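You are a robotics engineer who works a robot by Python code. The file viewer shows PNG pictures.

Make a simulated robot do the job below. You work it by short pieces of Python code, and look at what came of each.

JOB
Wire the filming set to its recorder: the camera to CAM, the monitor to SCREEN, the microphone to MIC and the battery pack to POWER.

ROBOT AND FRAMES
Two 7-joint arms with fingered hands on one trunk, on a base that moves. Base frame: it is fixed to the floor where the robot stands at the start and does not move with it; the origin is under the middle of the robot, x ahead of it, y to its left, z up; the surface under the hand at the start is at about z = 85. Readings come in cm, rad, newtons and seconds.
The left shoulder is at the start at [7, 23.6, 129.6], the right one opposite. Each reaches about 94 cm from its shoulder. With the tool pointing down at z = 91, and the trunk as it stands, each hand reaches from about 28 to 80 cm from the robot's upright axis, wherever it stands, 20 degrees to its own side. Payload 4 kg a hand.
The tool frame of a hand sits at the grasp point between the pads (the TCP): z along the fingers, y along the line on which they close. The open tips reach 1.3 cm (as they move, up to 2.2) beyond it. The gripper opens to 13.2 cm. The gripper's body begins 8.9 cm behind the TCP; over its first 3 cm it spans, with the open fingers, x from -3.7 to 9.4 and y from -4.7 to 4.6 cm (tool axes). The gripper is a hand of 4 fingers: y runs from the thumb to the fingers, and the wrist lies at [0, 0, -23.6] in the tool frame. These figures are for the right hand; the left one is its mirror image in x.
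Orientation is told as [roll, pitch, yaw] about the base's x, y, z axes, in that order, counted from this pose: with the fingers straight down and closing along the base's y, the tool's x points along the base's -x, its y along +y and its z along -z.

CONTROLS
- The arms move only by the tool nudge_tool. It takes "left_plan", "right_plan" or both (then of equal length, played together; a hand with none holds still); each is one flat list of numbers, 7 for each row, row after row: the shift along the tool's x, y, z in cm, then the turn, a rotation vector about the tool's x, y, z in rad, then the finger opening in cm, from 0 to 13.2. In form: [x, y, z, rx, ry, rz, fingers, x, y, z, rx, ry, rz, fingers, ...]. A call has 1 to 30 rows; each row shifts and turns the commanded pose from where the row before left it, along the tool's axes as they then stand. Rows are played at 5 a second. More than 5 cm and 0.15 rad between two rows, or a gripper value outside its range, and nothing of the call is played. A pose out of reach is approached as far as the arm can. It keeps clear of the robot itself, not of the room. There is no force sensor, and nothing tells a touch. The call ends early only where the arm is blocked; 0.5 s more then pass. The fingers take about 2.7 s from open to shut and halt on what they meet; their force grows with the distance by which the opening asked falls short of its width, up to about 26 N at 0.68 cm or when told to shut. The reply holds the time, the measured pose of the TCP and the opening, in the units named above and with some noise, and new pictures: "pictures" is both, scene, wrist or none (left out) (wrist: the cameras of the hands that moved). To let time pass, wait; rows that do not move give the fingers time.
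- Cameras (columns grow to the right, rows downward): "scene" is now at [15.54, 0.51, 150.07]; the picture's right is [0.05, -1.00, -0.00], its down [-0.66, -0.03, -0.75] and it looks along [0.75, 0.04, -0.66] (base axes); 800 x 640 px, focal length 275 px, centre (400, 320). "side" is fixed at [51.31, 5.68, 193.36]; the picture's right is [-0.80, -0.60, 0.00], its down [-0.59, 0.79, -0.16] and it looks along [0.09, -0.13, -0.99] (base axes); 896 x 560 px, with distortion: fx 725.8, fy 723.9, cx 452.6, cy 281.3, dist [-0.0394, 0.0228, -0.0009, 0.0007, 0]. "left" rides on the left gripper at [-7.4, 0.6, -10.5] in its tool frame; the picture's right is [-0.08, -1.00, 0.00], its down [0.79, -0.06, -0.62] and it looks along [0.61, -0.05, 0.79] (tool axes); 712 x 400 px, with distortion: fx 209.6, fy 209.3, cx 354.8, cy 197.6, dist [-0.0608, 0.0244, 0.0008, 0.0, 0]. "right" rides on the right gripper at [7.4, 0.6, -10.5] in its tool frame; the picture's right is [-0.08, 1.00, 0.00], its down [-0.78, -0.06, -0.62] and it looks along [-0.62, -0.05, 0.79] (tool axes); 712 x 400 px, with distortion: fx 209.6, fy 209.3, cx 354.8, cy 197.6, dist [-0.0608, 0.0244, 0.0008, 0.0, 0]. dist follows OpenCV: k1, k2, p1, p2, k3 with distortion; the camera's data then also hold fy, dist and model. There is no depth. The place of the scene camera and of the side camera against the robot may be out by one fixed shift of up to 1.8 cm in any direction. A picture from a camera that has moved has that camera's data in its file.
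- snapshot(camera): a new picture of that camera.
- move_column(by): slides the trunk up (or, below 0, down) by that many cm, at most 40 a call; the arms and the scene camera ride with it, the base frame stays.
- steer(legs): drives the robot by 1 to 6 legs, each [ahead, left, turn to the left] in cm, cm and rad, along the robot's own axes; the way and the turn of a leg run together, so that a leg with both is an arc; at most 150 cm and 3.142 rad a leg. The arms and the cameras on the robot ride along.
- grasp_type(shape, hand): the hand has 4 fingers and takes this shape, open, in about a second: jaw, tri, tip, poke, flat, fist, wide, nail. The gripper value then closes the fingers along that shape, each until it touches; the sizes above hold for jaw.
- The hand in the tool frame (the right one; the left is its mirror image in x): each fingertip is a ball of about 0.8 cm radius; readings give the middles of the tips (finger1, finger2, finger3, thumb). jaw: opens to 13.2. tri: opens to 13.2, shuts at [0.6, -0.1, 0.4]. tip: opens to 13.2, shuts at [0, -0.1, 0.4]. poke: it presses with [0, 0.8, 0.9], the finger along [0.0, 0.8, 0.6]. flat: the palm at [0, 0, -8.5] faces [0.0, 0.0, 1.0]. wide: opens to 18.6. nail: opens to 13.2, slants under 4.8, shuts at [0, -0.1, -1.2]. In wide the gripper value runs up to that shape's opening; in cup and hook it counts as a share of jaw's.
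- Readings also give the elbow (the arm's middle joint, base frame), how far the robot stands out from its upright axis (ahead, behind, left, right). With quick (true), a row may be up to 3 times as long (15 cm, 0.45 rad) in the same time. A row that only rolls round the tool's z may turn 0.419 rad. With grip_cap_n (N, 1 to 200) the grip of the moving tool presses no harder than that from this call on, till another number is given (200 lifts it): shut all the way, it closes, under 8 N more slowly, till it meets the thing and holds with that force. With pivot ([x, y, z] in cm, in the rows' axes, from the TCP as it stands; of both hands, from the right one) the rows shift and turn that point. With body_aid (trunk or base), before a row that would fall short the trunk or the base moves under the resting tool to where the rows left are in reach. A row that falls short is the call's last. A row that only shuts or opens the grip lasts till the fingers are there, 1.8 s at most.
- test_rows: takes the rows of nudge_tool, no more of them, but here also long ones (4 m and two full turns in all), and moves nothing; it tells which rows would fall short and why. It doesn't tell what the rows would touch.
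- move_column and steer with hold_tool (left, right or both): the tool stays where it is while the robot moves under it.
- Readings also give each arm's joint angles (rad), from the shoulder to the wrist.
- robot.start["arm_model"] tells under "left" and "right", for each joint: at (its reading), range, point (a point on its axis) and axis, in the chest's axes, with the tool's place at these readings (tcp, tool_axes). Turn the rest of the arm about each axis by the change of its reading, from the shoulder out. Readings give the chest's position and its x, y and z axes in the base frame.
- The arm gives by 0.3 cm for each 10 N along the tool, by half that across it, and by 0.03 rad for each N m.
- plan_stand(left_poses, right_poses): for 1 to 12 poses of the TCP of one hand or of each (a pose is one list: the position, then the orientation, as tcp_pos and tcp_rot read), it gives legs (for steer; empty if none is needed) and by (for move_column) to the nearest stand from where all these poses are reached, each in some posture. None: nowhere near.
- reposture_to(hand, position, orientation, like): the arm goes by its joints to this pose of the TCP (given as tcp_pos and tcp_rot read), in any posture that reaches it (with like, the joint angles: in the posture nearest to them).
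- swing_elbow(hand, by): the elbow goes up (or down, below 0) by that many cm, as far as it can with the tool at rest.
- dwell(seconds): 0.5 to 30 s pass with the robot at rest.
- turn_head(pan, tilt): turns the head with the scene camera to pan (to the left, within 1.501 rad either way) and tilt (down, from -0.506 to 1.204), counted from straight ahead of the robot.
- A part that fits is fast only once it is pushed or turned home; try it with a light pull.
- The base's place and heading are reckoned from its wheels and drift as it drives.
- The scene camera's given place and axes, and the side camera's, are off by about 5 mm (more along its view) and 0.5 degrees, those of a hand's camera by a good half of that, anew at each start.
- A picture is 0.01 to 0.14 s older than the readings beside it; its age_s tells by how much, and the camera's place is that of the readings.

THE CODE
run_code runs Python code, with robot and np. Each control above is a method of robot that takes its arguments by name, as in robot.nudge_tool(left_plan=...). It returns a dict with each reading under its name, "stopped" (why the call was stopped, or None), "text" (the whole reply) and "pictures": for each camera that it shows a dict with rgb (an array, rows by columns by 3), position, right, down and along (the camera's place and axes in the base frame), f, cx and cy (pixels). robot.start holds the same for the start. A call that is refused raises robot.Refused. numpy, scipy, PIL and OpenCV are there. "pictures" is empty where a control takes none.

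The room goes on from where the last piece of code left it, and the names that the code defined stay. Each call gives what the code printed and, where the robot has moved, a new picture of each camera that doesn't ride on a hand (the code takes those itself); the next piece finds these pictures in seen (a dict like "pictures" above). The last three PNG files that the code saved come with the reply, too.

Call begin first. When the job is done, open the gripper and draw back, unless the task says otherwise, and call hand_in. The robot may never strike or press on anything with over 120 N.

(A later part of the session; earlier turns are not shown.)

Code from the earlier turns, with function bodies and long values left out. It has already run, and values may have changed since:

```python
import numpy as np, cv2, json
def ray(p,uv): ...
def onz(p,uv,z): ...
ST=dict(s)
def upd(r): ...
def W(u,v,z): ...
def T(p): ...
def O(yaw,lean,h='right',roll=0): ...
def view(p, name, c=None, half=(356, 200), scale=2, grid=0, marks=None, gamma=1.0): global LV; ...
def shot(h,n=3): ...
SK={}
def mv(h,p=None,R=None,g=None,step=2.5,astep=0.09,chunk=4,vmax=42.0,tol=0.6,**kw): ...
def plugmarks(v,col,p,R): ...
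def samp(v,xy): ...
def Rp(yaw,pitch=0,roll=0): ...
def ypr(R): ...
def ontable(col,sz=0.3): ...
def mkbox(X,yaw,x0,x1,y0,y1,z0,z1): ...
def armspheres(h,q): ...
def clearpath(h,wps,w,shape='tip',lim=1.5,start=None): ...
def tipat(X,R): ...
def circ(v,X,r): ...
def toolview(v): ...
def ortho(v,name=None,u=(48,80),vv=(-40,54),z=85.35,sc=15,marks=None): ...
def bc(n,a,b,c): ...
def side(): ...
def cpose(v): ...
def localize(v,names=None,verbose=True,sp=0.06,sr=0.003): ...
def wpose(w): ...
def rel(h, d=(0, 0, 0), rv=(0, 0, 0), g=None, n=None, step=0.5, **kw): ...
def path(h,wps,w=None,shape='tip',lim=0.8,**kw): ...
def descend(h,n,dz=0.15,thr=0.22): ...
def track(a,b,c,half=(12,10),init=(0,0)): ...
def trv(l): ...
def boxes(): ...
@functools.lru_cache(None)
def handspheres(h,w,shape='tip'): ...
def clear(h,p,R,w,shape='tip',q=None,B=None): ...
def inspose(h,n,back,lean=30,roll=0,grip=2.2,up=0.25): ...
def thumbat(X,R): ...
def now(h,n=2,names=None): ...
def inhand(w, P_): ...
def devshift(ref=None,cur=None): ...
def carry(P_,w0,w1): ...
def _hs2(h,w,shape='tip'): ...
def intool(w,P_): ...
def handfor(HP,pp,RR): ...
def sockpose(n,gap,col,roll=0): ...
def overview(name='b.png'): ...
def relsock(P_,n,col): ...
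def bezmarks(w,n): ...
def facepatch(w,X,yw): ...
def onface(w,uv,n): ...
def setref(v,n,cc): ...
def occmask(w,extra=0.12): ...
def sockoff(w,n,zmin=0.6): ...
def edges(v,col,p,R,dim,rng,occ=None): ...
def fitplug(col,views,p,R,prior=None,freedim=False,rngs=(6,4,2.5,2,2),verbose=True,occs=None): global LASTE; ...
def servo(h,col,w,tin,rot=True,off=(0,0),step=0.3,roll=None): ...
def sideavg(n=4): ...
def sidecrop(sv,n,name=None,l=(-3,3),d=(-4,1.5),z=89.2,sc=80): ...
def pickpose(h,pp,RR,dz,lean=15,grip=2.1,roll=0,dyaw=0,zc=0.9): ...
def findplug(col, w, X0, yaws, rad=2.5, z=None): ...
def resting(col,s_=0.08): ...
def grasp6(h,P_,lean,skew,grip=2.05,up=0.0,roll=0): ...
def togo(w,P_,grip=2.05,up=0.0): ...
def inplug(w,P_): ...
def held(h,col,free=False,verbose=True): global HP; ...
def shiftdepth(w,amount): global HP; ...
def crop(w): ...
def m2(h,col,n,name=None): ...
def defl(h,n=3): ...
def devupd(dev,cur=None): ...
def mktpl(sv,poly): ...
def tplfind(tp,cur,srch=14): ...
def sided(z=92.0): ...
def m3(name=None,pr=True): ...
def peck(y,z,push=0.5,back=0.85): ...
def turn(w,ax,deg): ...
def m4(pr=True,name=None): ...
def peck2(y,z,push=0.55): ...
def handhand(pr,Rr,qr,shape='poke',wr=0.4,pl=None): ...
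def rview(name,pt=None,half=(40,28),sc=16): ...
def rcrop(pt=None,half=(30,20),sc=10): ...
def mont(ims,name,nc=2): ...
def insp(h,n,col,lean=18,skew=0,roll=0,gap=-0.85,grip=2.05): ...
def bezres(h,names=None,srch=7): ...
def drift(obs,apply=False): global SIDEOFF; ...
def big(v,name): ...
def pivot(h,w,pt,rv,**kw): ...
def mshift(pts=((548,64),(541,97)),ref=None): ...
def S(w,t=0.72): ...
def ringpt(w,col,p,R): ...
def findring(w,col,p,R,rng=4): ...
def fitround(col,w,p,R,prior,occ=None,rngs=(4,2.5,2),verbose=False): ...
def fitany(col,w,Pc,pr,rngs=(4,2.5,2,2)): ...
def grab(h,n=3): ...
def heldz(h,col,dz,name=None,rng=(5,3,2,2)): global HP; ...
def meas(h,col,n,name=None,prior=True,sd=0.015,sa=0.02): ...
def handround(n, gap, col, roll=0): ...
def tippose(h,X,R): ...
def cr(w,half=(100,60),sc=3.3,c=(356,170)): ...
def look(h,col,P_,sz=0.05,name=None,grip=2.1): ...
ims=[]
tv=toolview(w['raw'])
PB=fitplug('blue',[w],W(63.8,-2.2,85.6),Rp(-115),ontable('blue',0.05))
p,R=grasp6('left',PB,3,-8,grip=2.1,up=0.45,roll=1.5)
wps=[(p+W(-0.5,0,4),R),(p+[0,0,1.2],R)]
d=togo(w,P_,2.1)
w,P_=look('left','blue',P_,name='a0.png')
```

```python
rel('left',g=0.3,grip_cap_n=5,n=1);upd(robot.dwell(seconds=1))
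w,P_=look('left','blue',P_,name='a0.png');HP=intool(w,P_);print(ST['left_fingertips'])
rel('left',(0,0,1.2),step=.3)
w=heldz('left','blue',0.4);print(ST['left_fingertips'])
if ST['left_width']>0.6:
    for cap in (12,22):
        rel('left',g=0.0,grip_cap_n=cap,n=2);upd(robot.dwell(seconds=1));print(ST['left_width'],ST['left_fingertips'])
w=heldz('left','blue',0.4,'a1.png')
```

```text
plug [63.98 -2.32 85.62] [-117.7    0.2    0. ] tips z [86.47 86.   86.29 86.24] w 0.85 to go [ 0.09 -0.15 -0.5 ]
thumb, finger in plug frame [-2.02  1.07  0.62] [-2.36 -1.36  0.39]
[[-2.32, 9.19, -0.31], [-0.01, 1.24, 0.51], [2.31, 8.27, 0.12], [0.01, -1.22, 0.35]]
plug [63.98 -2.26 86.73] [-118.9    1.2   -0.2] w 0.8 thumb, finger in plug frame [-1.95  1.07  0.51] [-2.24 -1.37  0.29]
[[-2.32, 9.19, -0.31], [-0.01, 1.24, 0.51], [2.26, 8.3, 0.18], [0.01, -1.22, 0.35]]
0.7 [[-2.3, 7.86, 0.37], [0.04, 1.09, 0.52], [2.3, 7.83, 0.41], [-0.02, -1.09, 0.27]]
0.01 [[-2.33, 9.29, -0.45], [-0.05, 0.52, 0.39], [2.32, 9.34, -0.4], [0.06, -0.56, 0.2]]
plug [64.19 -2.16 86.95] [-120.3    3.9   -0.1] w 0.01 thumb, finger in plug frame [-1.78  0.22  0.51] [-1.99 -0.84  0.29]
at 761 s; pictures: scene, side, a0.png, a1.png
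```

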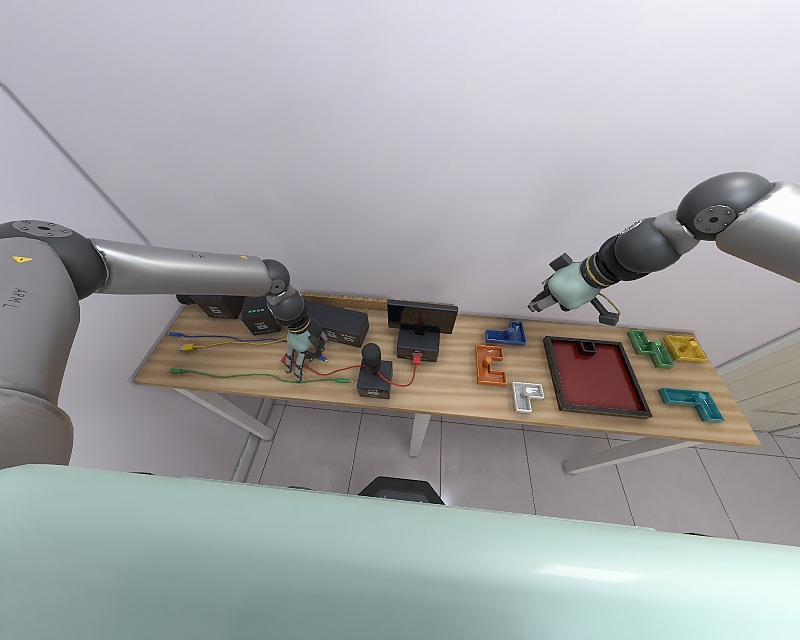

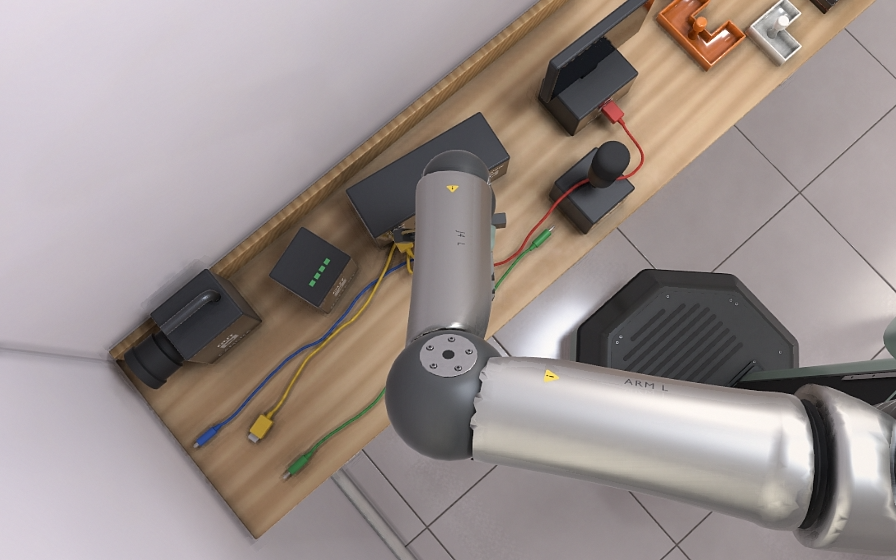

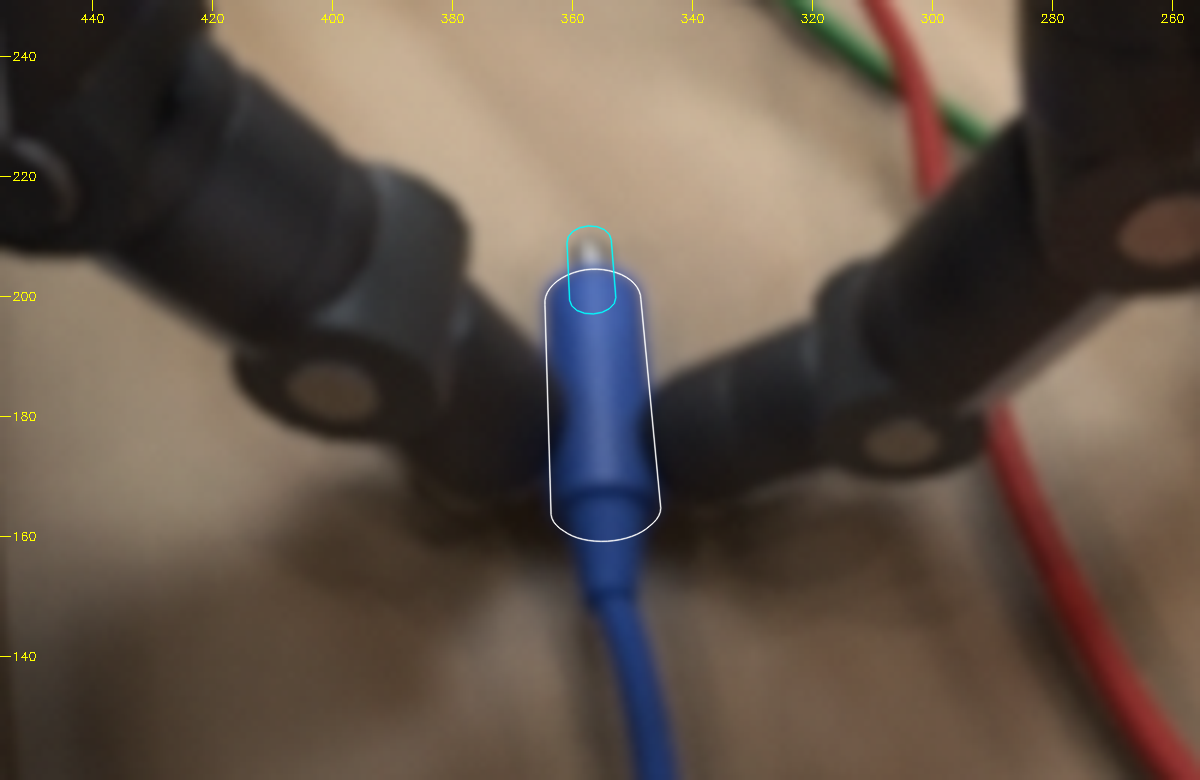

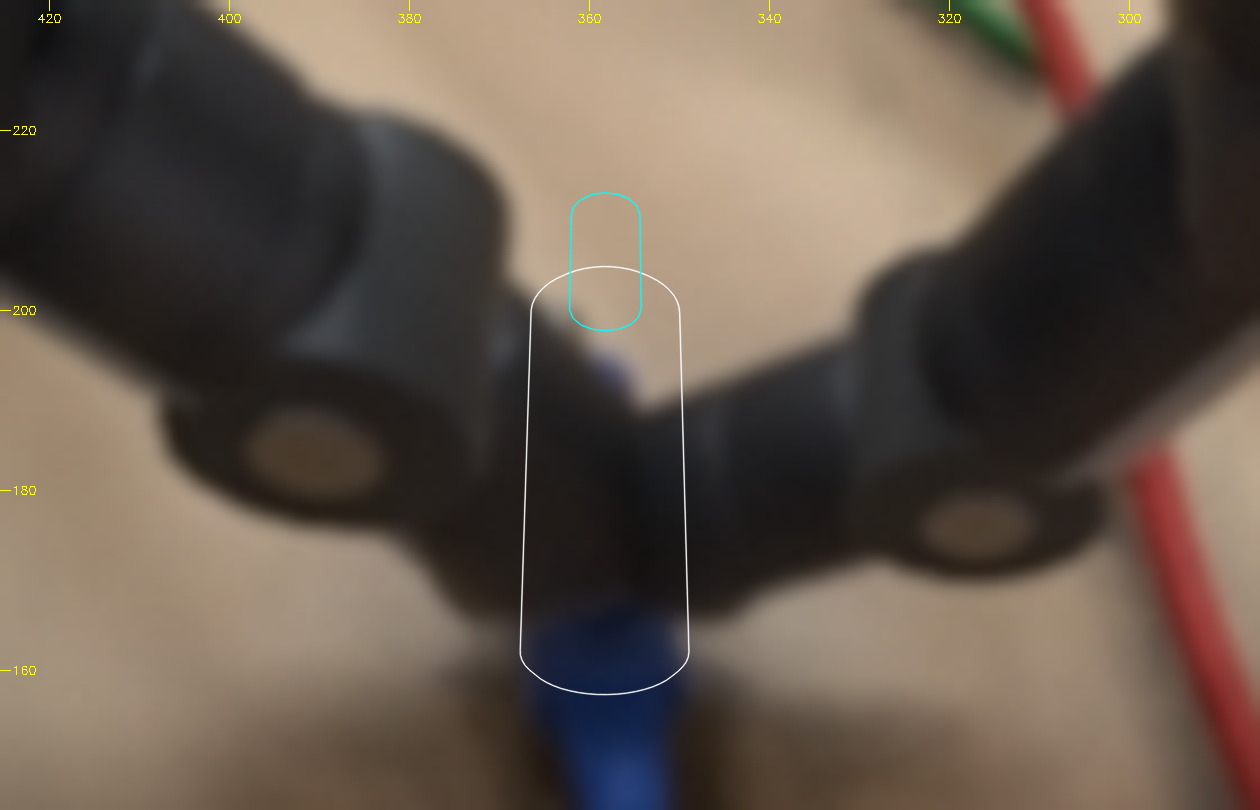

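```python
rel('left',(0,0,0.6),g=2.0,grip_cap_n=20,n=3)
w,P_=look('left','blue',(W(63.9,-2.2,85.6),Rp(-118)),name='a0.png');big(w,'a1.png')
```

```text
plug [64.34 -2.48 85.6 ] [-113.5    0.1    0. ] tips z [88.91 87.52 89.15 87.75] w 2.03 to go [ 0.24 -0.3  -2.03]
thumb, finger in plug frame [-1.85  1.58  2.15] [-2.7  -2.25  1.92]
at 763 s; pictures: scene, side, a0.png, a1.png
```

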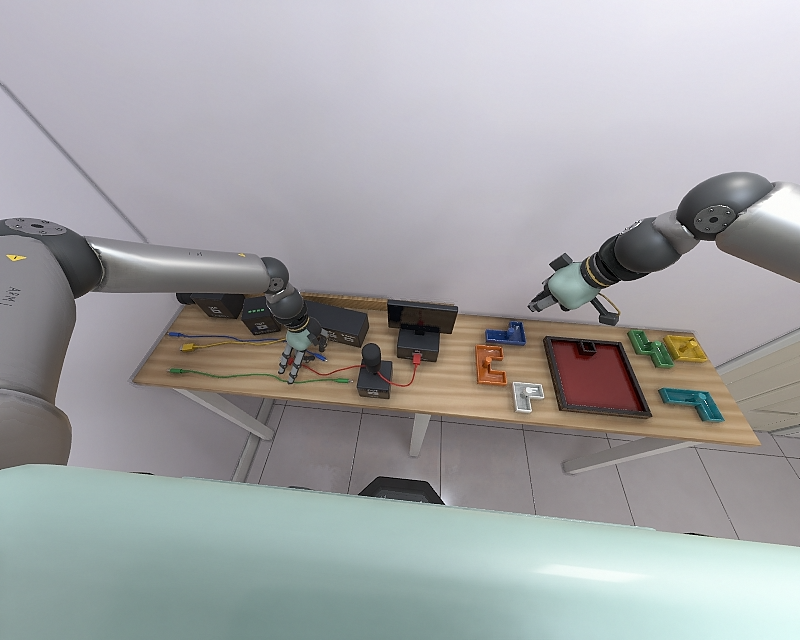

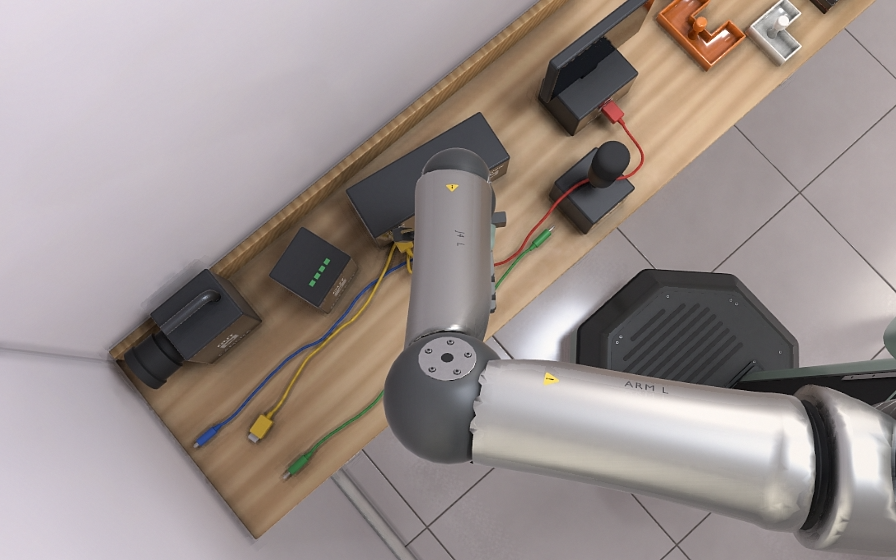

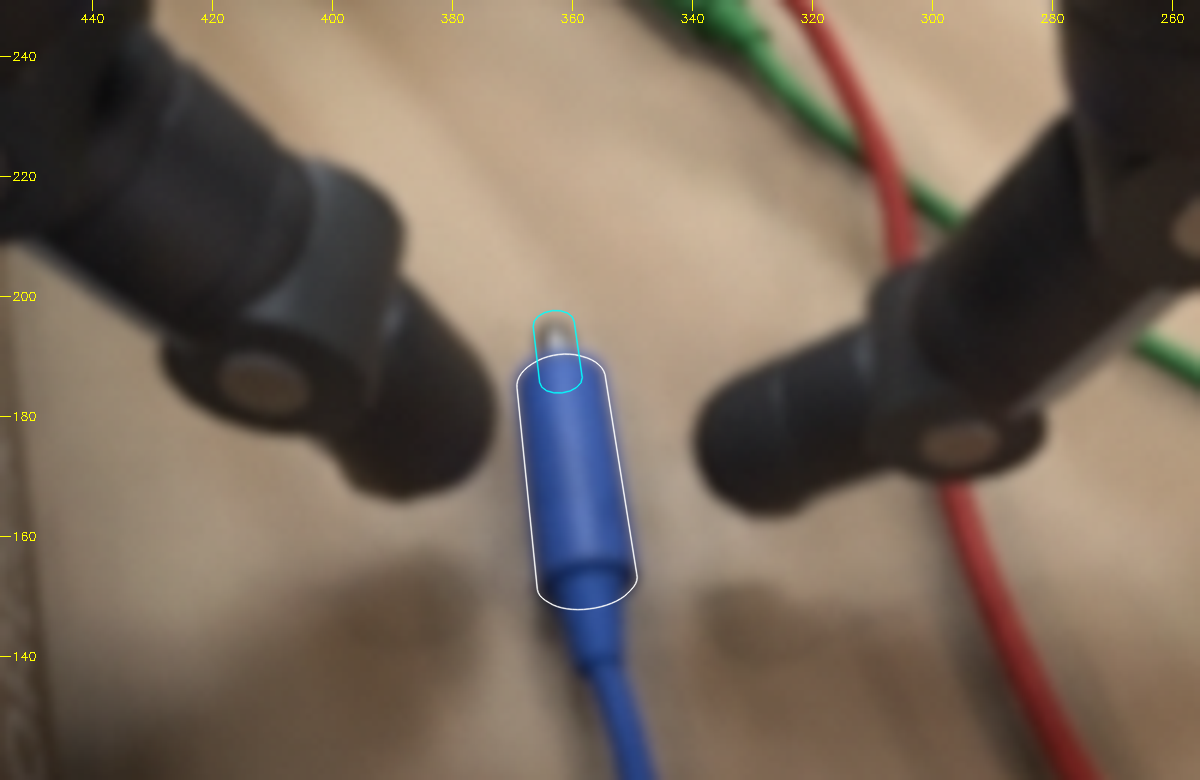

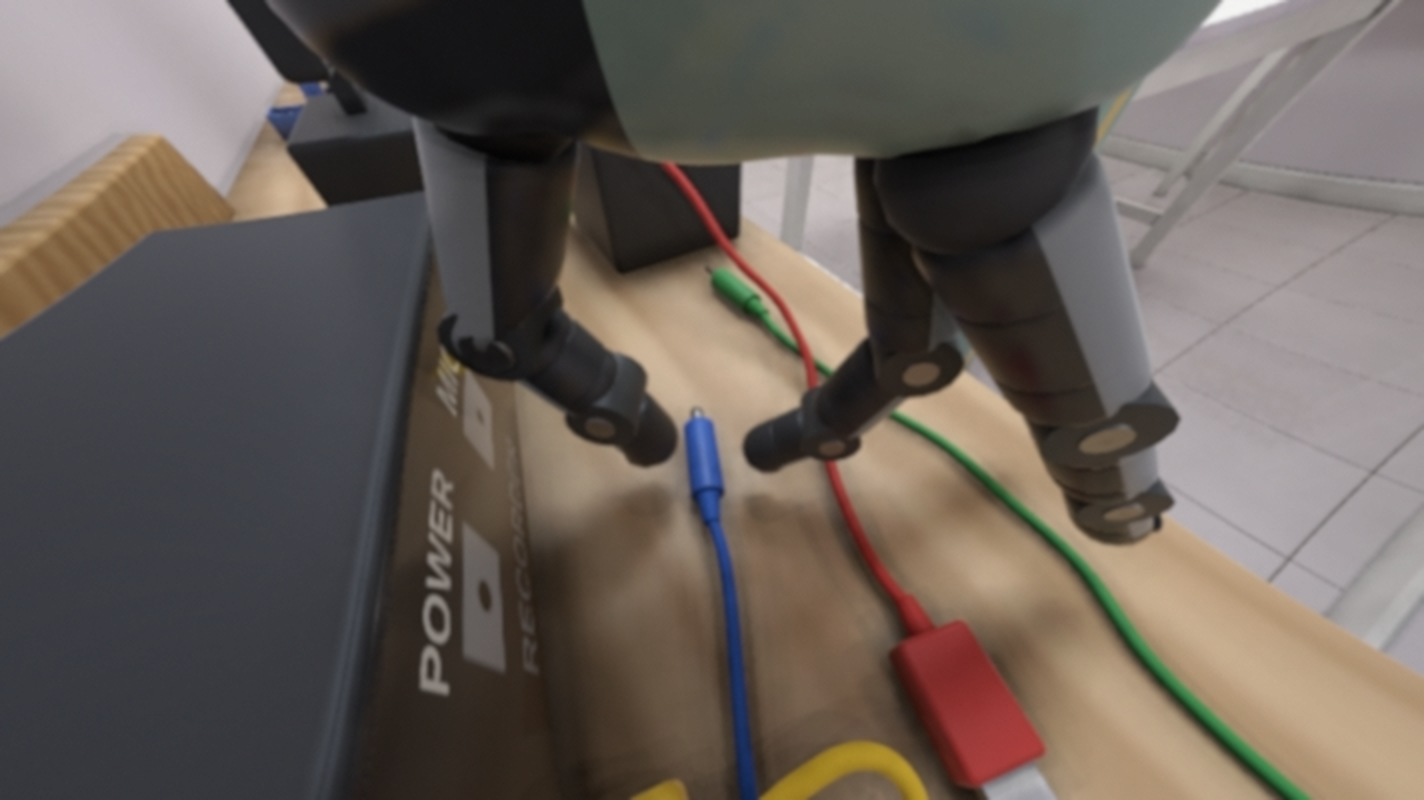

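```python
c=np.ravel(onz(w,(712-970/2,400-700/2),86.1));print(T(c))
GAM=1.0;PR=fitplug('red',[w],np.r_[c[:2],85.6]+Rp(80)[:,0]*1.47,Rp(80),ontable('red',0.05));print(T(PR[0]),ypr(PR[1]))
view(w,'a1.png',(712-970//2,400-700//2),(70,48),7,20,marks=plugmarks(w,'red',*PR))
def touchdown(h,col,P_,grip,name=None):
    w,P_=look(h,col,P_,grip=grip);d=togo(w,P_,grip);d[2]=min(0,d[2]+1.0);rel(h,d)
    w,P_=look(h,col,P_,grip=grip);d=togo(w,P_,grip);d[2]=min(0,d[2]+0.75);rel(h,d)
    z0=None
    for i in range(9):
        if i: rel(h,(0,0,-0.14))
        upd(robot.dwell(seconds=.5));z=(cpose(shot(h,1))[0][2]+ST[h+'_tcp_pos'][2])/2
        if z0 is None: z0=z
        lag=z-(z0-0.14*i);print('%.2f(%.2f)'%(z,lag),end=' ')
        if lag>0.22: break
    print()
    return look(h,col,P_,name=name,grip=grip)
rel('left',(0,0,0),np.array([0,0,np.radians(3)]),g=1.9)
w,P_=touchdown('left','blue',P_,2.1,'a0.png')
```

```text
[63.064  8.633 86.1  ]
red n [231] rms px 0.33 bias 0.10 sd [0.011 0.008 0.025] [0.2 0.2 0.2] 
[63.399  9.951 85.726] [76.933 -0.079 -0.02 ]
plug [64.32 -2.5  85.61] [-113.4    0.1    0. ] tips z [88.97 87.48 89.14 87.7 ] w 2.03 to go [ 0.27 -0.35 -1.98]
thumb, finger in plug frame [-1.98  1.55  2.09] [-2.64 -2.32  1.88]
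to go [ 0.27 -0.35 -1.98]
plug [64.37 -2.57 85.6 ] [-113.4    0.1    0. ] tips z [87.98 86.5  88.15 86.72] w 2.03 to go [ 0.    0.02 -1.01]
thumb, finger in plug frame [-1.75  1.94  1.12] [-2.41 -1.93  0.9 ]
to go [ 0.    0.02 -1.01]
86.76(0.00) 86.66(0.04) 86.52(0.04) 86.44(0.11) 86.43(0.24) 
plug [64.3  -2.45 85.59] [-113.4    0.     0. ] tips z [87.36 85.88 87.53 86.06] w 1.92 to go [-0.02  0.13 -0.39]
thumb, finger in plug frame [-1.7   1.91  0.48] [-2.27 -1.77  0.29]
at 771 s; pictures: scene, side, a1.png, a0.png
```

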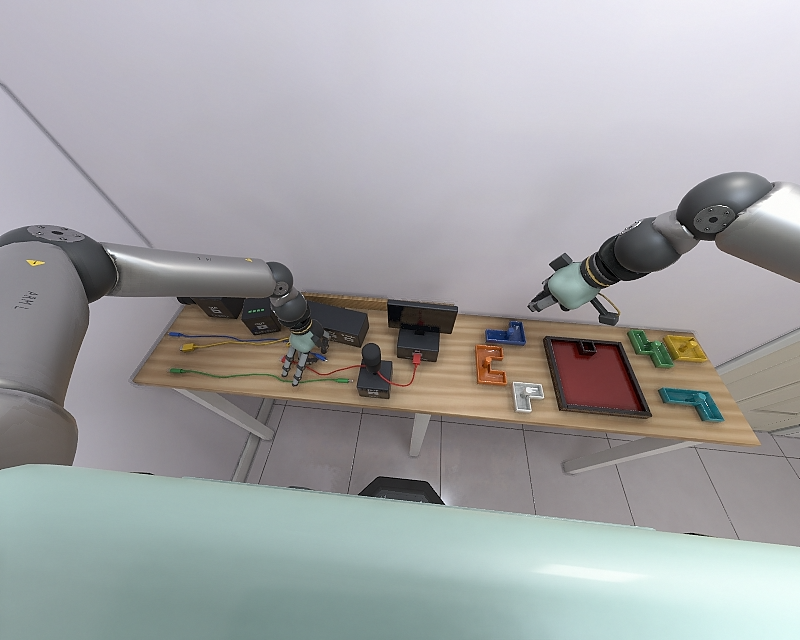

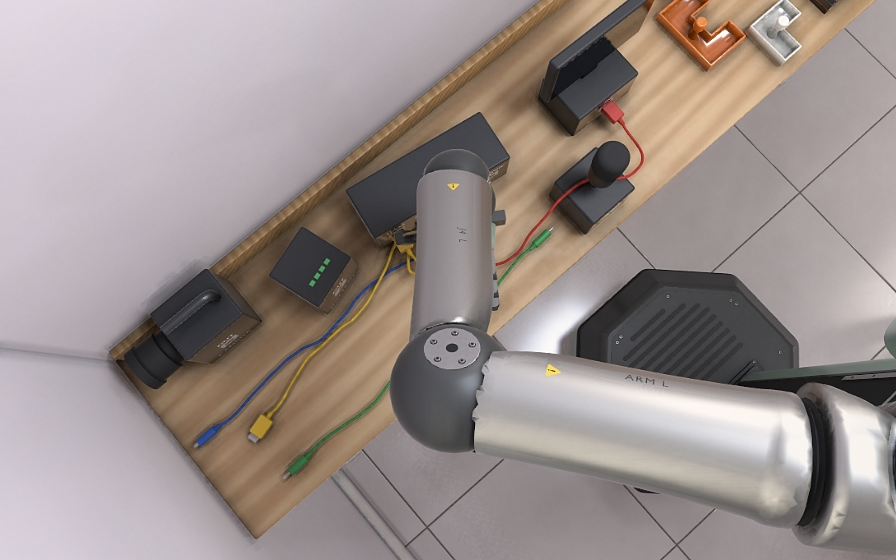

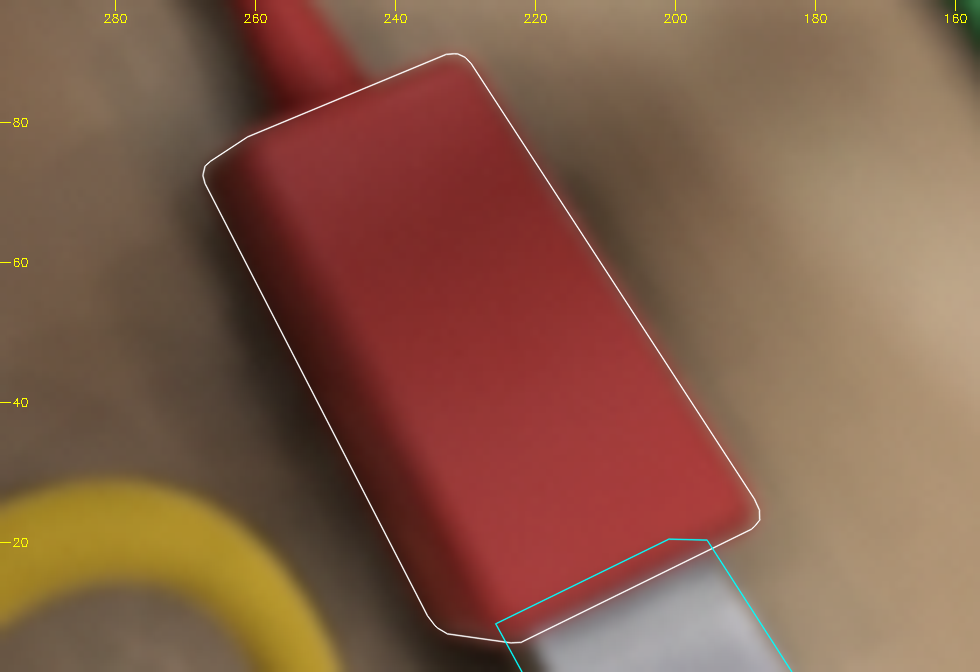

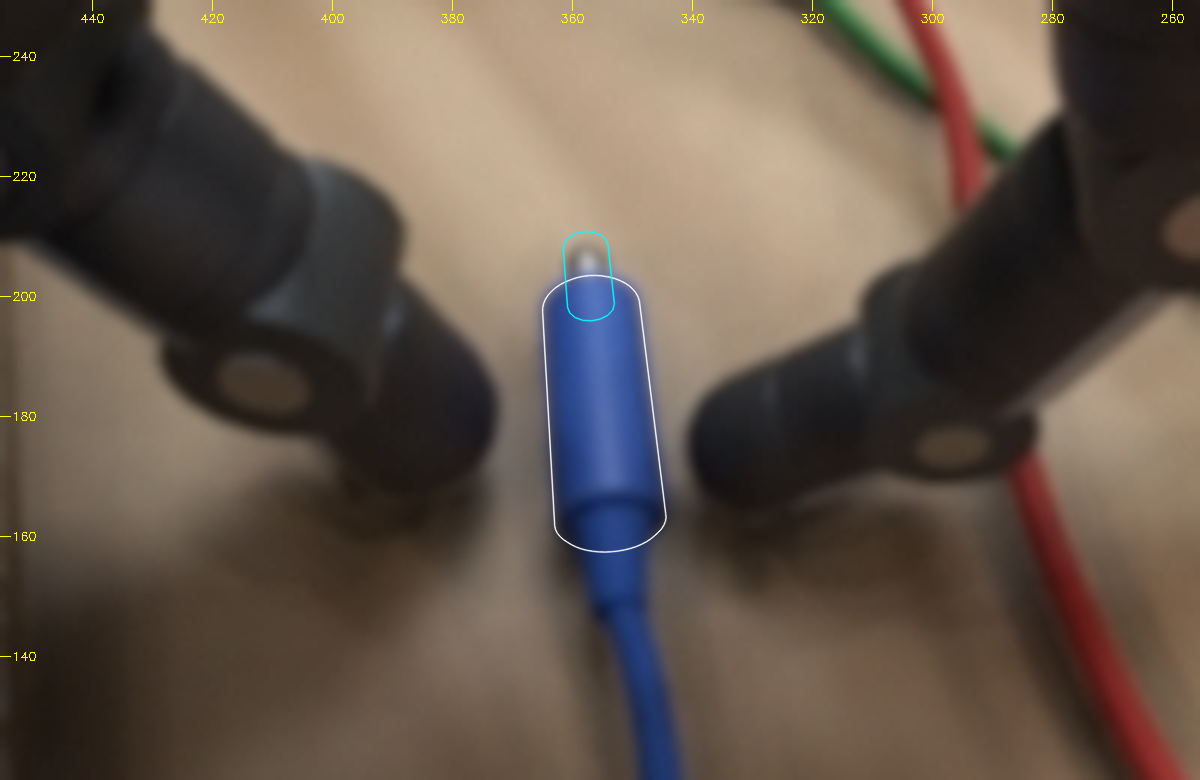

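```python
rel('left',g=0.3,grip_cap_n=5,n=1);upd(robot.dwell(seconds=1))
w,P_=look('left','blue',P_);HP=intool(w,P_);print(ST['left_fingertips'])
rel('left',(0,0,2.6),step=.4)
w=heldz('left','blue',0.45);print(ST['left_fingertips'])
sup=PR[0]-PR[1][:,0]*0.95;sup[2]=86.14;print(T(sup))
Rt=O(-98,3,'left',1.0);p,R=tippose('left',sup+[0,0,2.2],Rt)
B=boxes();B['camplug']=mkbox(*SK['CAM'],-3.0,0,-1,1,88.4,89.6);B['camrel']=mkbox(*SK['CAM'],-4.2,0,-.35,.35,88.65,89.35)
print(sorted([(round(float(x),2),k) for k,x in clear('left',p-[0,0,1.6],R,0.9,'tip',B=B).items() if x<1.5]))
if ST['left_width']>0.6 and path('left',[(p,R)],0.8): mv('left',p,R,step=0.8)
w=heldz('left','blue',0.45,'a0.png');big(w,'a1.png')
```

```text
plug [64.38 -2.46 85.6 ] [-115.4    0.1    0. ] tips z [85.85 85.89 86.2  86.1 ] w 1.05 to go [ 0.19  0.07 -0.4 ]
thumb, finger in plug frame [-1.82  1.02  0.5 ] [-2.09 -1.3   0.29]
[[-2.28, 8.26, 0.15], [0.01, 1.08, 0.43], [2.31, 8.56, 0.03], [0.01, -1.26, 0.28]]
plug [64.47 -2.54 88.08] [-115.7    2.7   -0. ] w 0.98 thumb, finger in plug frame [-1.86  1.01  0.57] [-2.11 -1.32  0.33]
[[-2.31, 8.14, 0.08], [0.03, 1.09, 0.47], [2.31, 8.56, 0.03], [0.01, -1.26, 0.28]]
[63.184  9.026 86.14 ]
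[(0.36, ('th', 'camrel')), (0.94, ('f2tip', 'table')), (0.98, ('thtip', 'table')), (1.21, ('thtip', 'camrel')), (1.29, ('th', 'camplug'))]
clear left [] jmargin 0.45
every row is in reach
plug [63.39  7.13 87.97] [-92.5   2.6  -0.5] w 0.98 thumb, finger in plug frame [-1.89  1.02  0.57] [-2.09 -1.31  0.33]
at 781 s; pictures: scene, side, a0.png, a1.png
```

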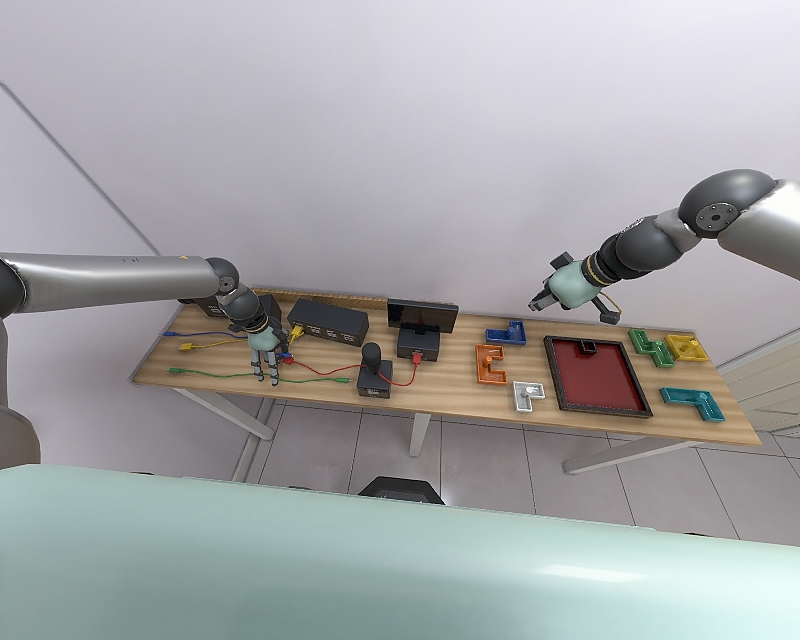

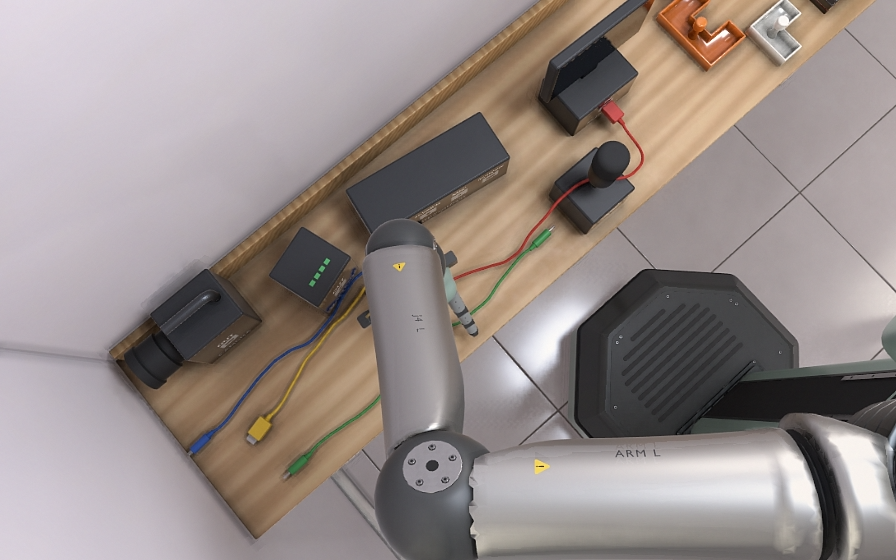

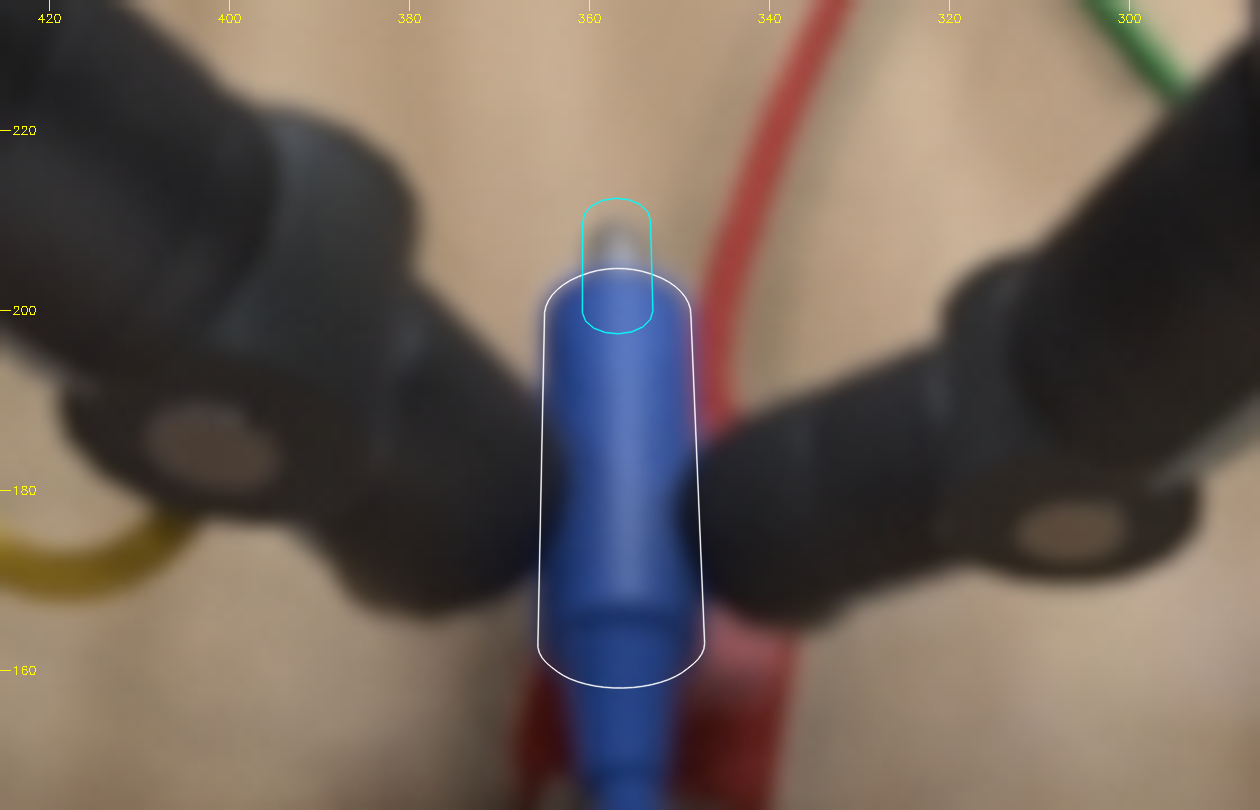

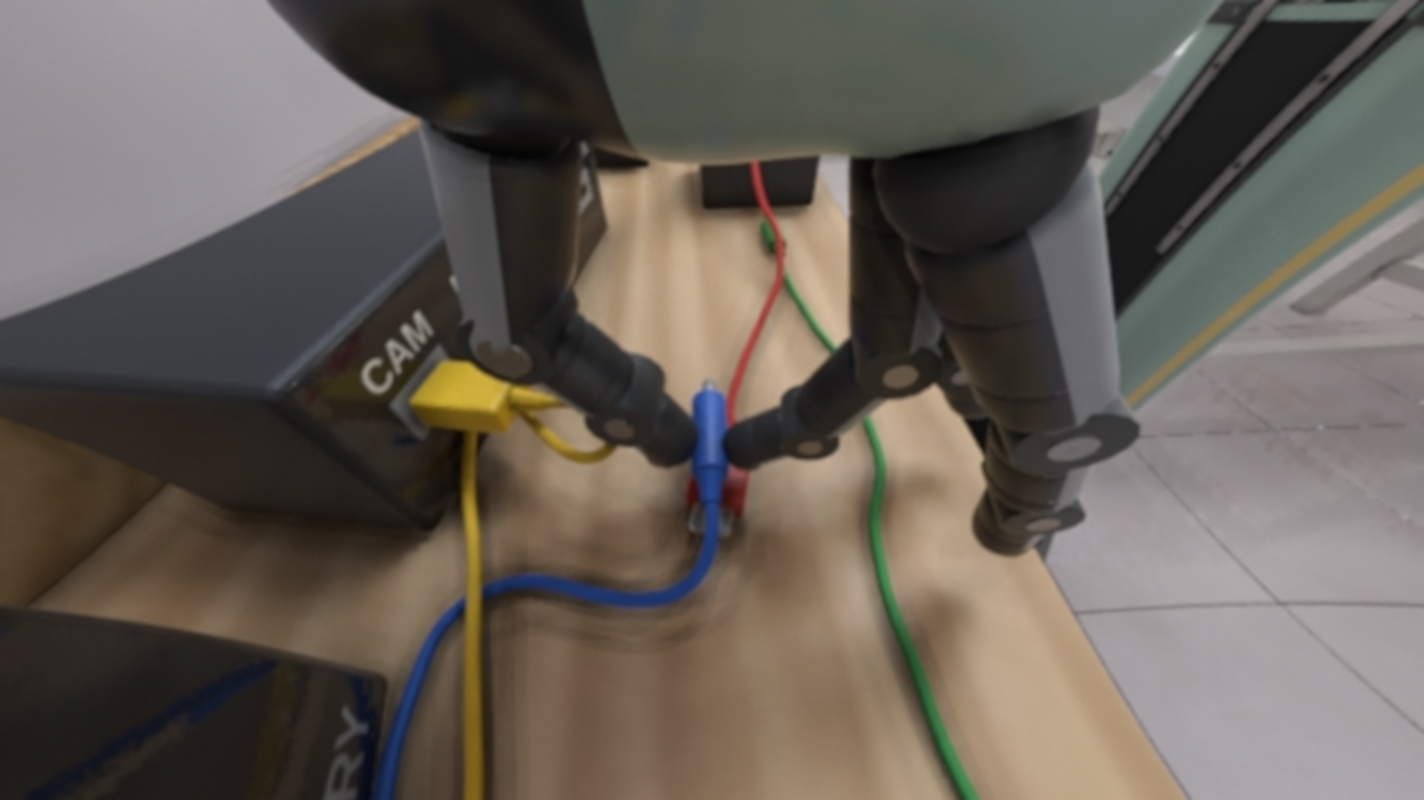

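```python
def px(x,y): return (712-x/2-.25,400-y/2-.25)
a=np.ravel(onz(w,px(689,497),86.0));b=np.ravel(onz(w,px(746,503),86.0));print(T(a),T(b),T((a+b)/2))
m=(w['tips'][1]+w['tips'][3])/2;print(T(m))
view(w,'a0.png',(356,160),(50,35),12,10,marks=plugmarks(w,'red',*PR))
```

```text
[64.289  9.811 86.   ] [62.354 10.166 86.   ] [63.321  9.988 86.   ]
[63.341  9.138 88.334]
at 781 s; pictures: a0.png
```

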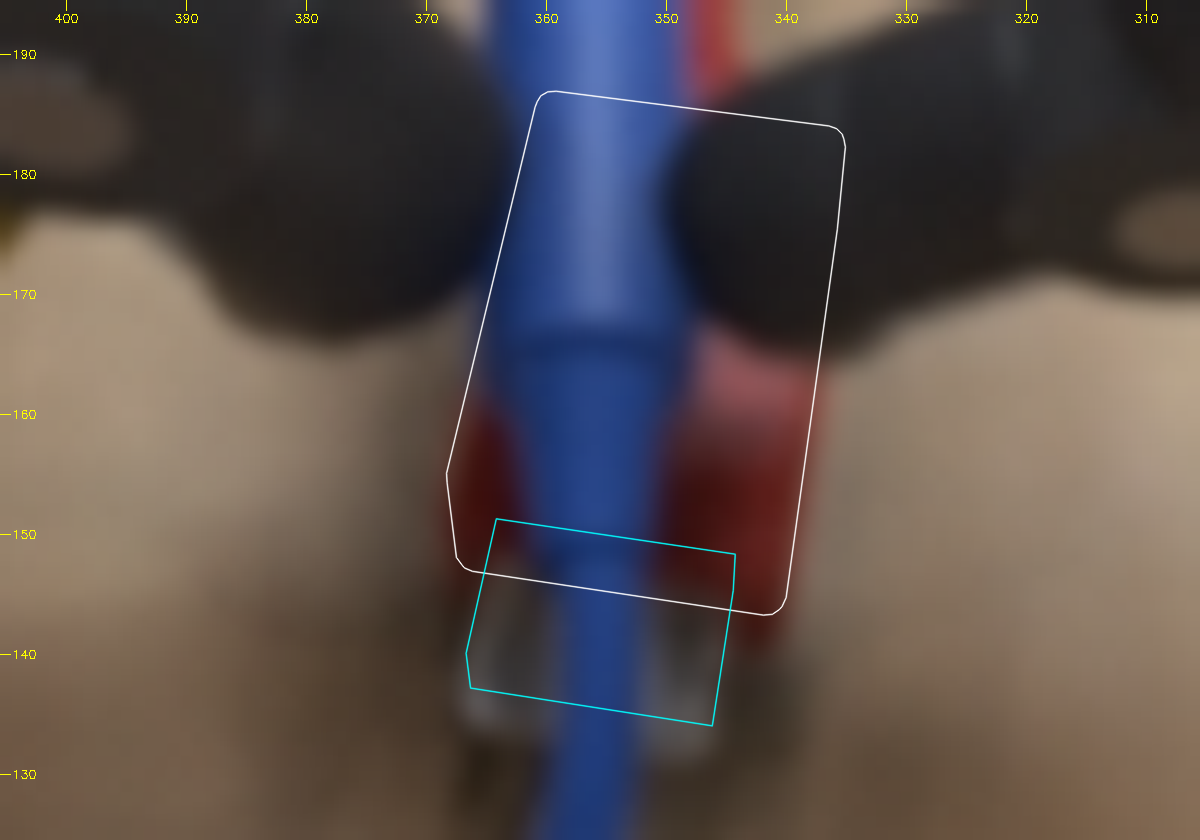

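```python
rel('left',W(-0.13,0,-0.7),grip_cap_n=3,step=.3);ims=[]
for i in range(7):
    rel('left',(0,0,-0.16));w=grab('left',1);ft=np.array(ST['left_fingertips']);print(T(w['tips'][[1,3]]).round(2).ravel(),'w',ST['left_width'],(ft[1]-ft[3]).round(2),ft[0],'z read',ST['left_tcp_pos'][2]);ims.append(cr(w,(45,35),4.5,(356,180)))
mont(ims,'a0.png',4)
```

```text
[61.82  9.19 87.24 64.2   8.91 87.53] w 0.91 [0.04 2.4  0.25] [-2.24  8.99 -0.33] z read 87.77
[61.81  9.04 87.05 64.19  8.75 87.34] w 0.91 [0.04 2.4  0.25] [-2.24  8.99 -0.33] z read 87.5
[61.83  9.08 87.07 64.19  8.75 87.32] w 0.9 [-0.01  2.39  0.21] [-2.24  8.99 -0.33] z read 87.47
[61.84  9.07 87.04 64.2   8.74 87.29] w 0.95 [-0.01  2.39  0.21] [-2.24  8.99 -0.33] z read 87.72
[61.83  9.14 87.18 64.22  8.82 87.35] w 0.98 [0.01 2.42 0.13] [-2.24  8.99 -0.33] z read 87.69
[61.83  9.13 87.15 64.23  8.81 87.32] w 1.05 [0.01 2.42 0.13] [-2.24  8.99 -0.33] z read 87.67
[62.03  9.11 87.01 64.43  8.79 87.18] w 1.13 [0.01 2.42 0.13] [-2.24  8.99 -0.33] z read 87.51
at 788 s; pictures: scene, side, a0.png
```

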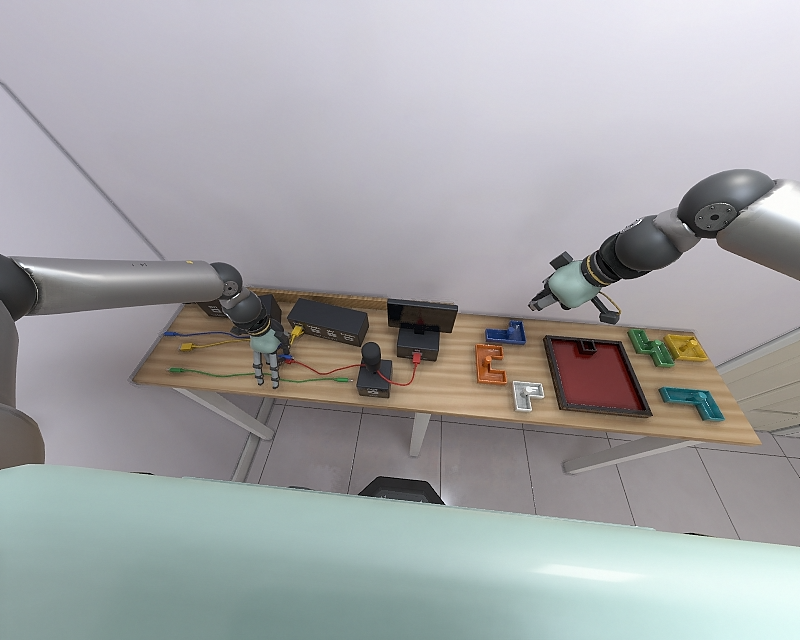

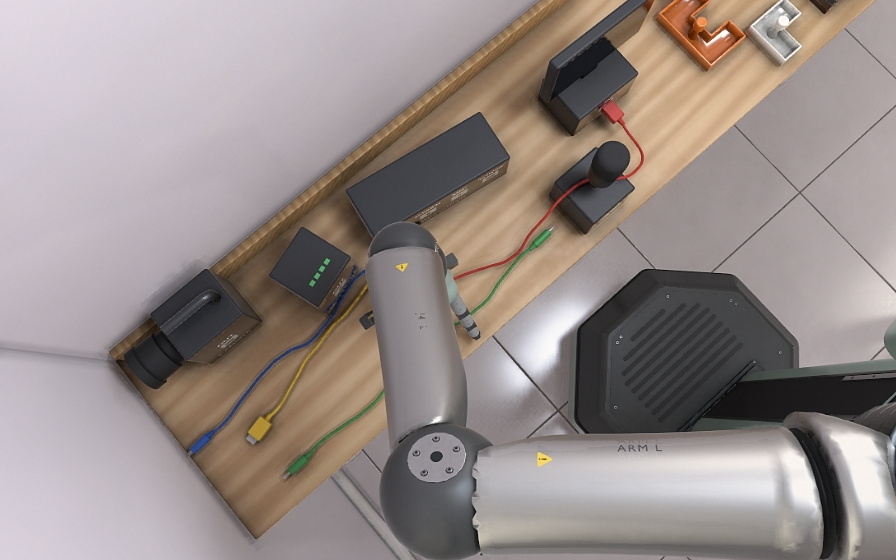

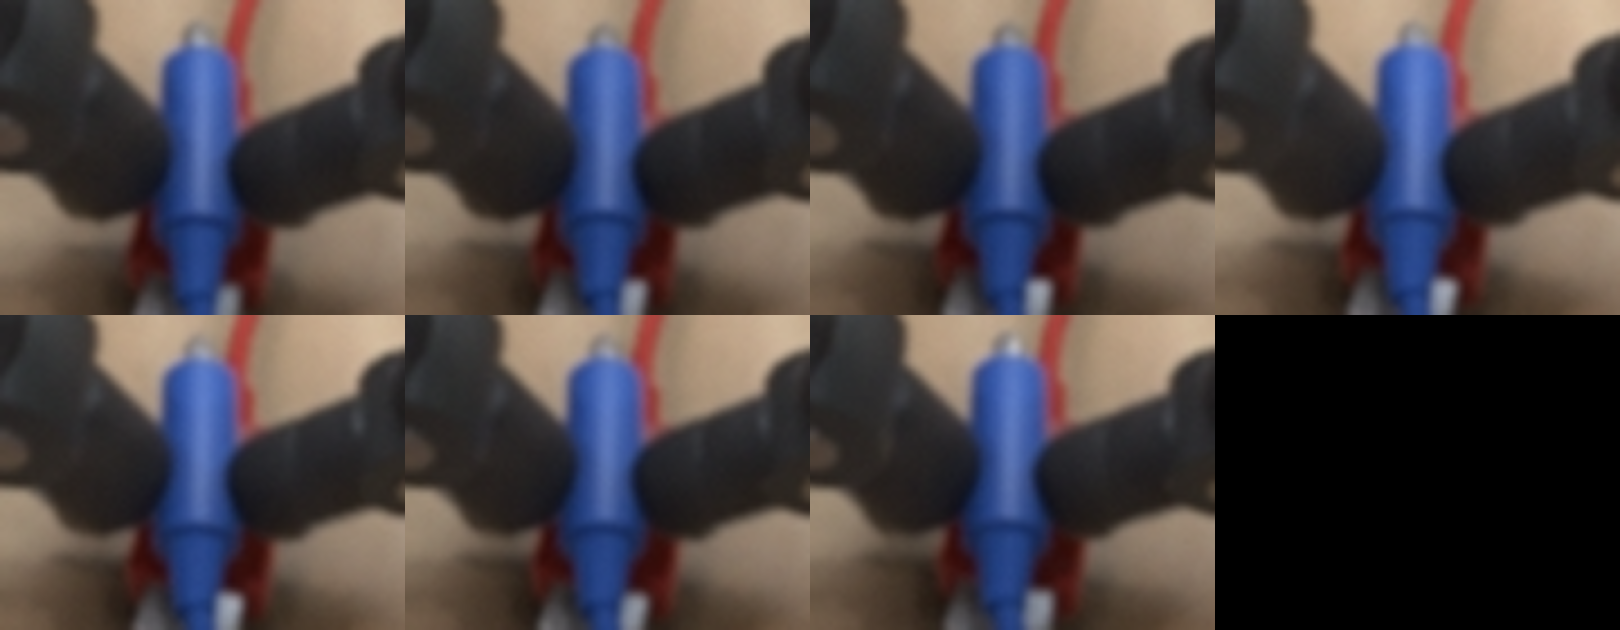

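```python
rel('left',(0,0,0.55));w=grab('left',1);print(T(w['tips'][[1,3]]).round(2).ravel(),ST['left_width']);ims=[cr(w,(55,45),3.6,(356,180))]
rel('left',g=1.65,n=1);w=grab('left',1);print(T(w['tips'][[1,3]]).round(2).ravel(),ST['left_width']);ims.append(cr(w,(55,45),3.6,(356,180)))
for i in range(2):
    rel('left',(0,0,-0.2));w=grab('left',1);print(T(w['tips'][[1,3]]).round(2).ravel(),ST['left_width']);ims.append(cr(w,(55,45),3.6,(356,180)))
mont(ims,'a0.png',4)
```

```text
[61.96  9.15 87.11 64.27  8.79 87.41] 0.97
[61.37  9.25 86.87 64.86  8.75 87.26] 1.71
[61.3   9.17 86.69 64.79  8.7  86.82] 1.5
[61.6   9.05 86.65 64.67  8.54 86.85] 1.81
at 793 s; pictures: scene, side, a0.png
```

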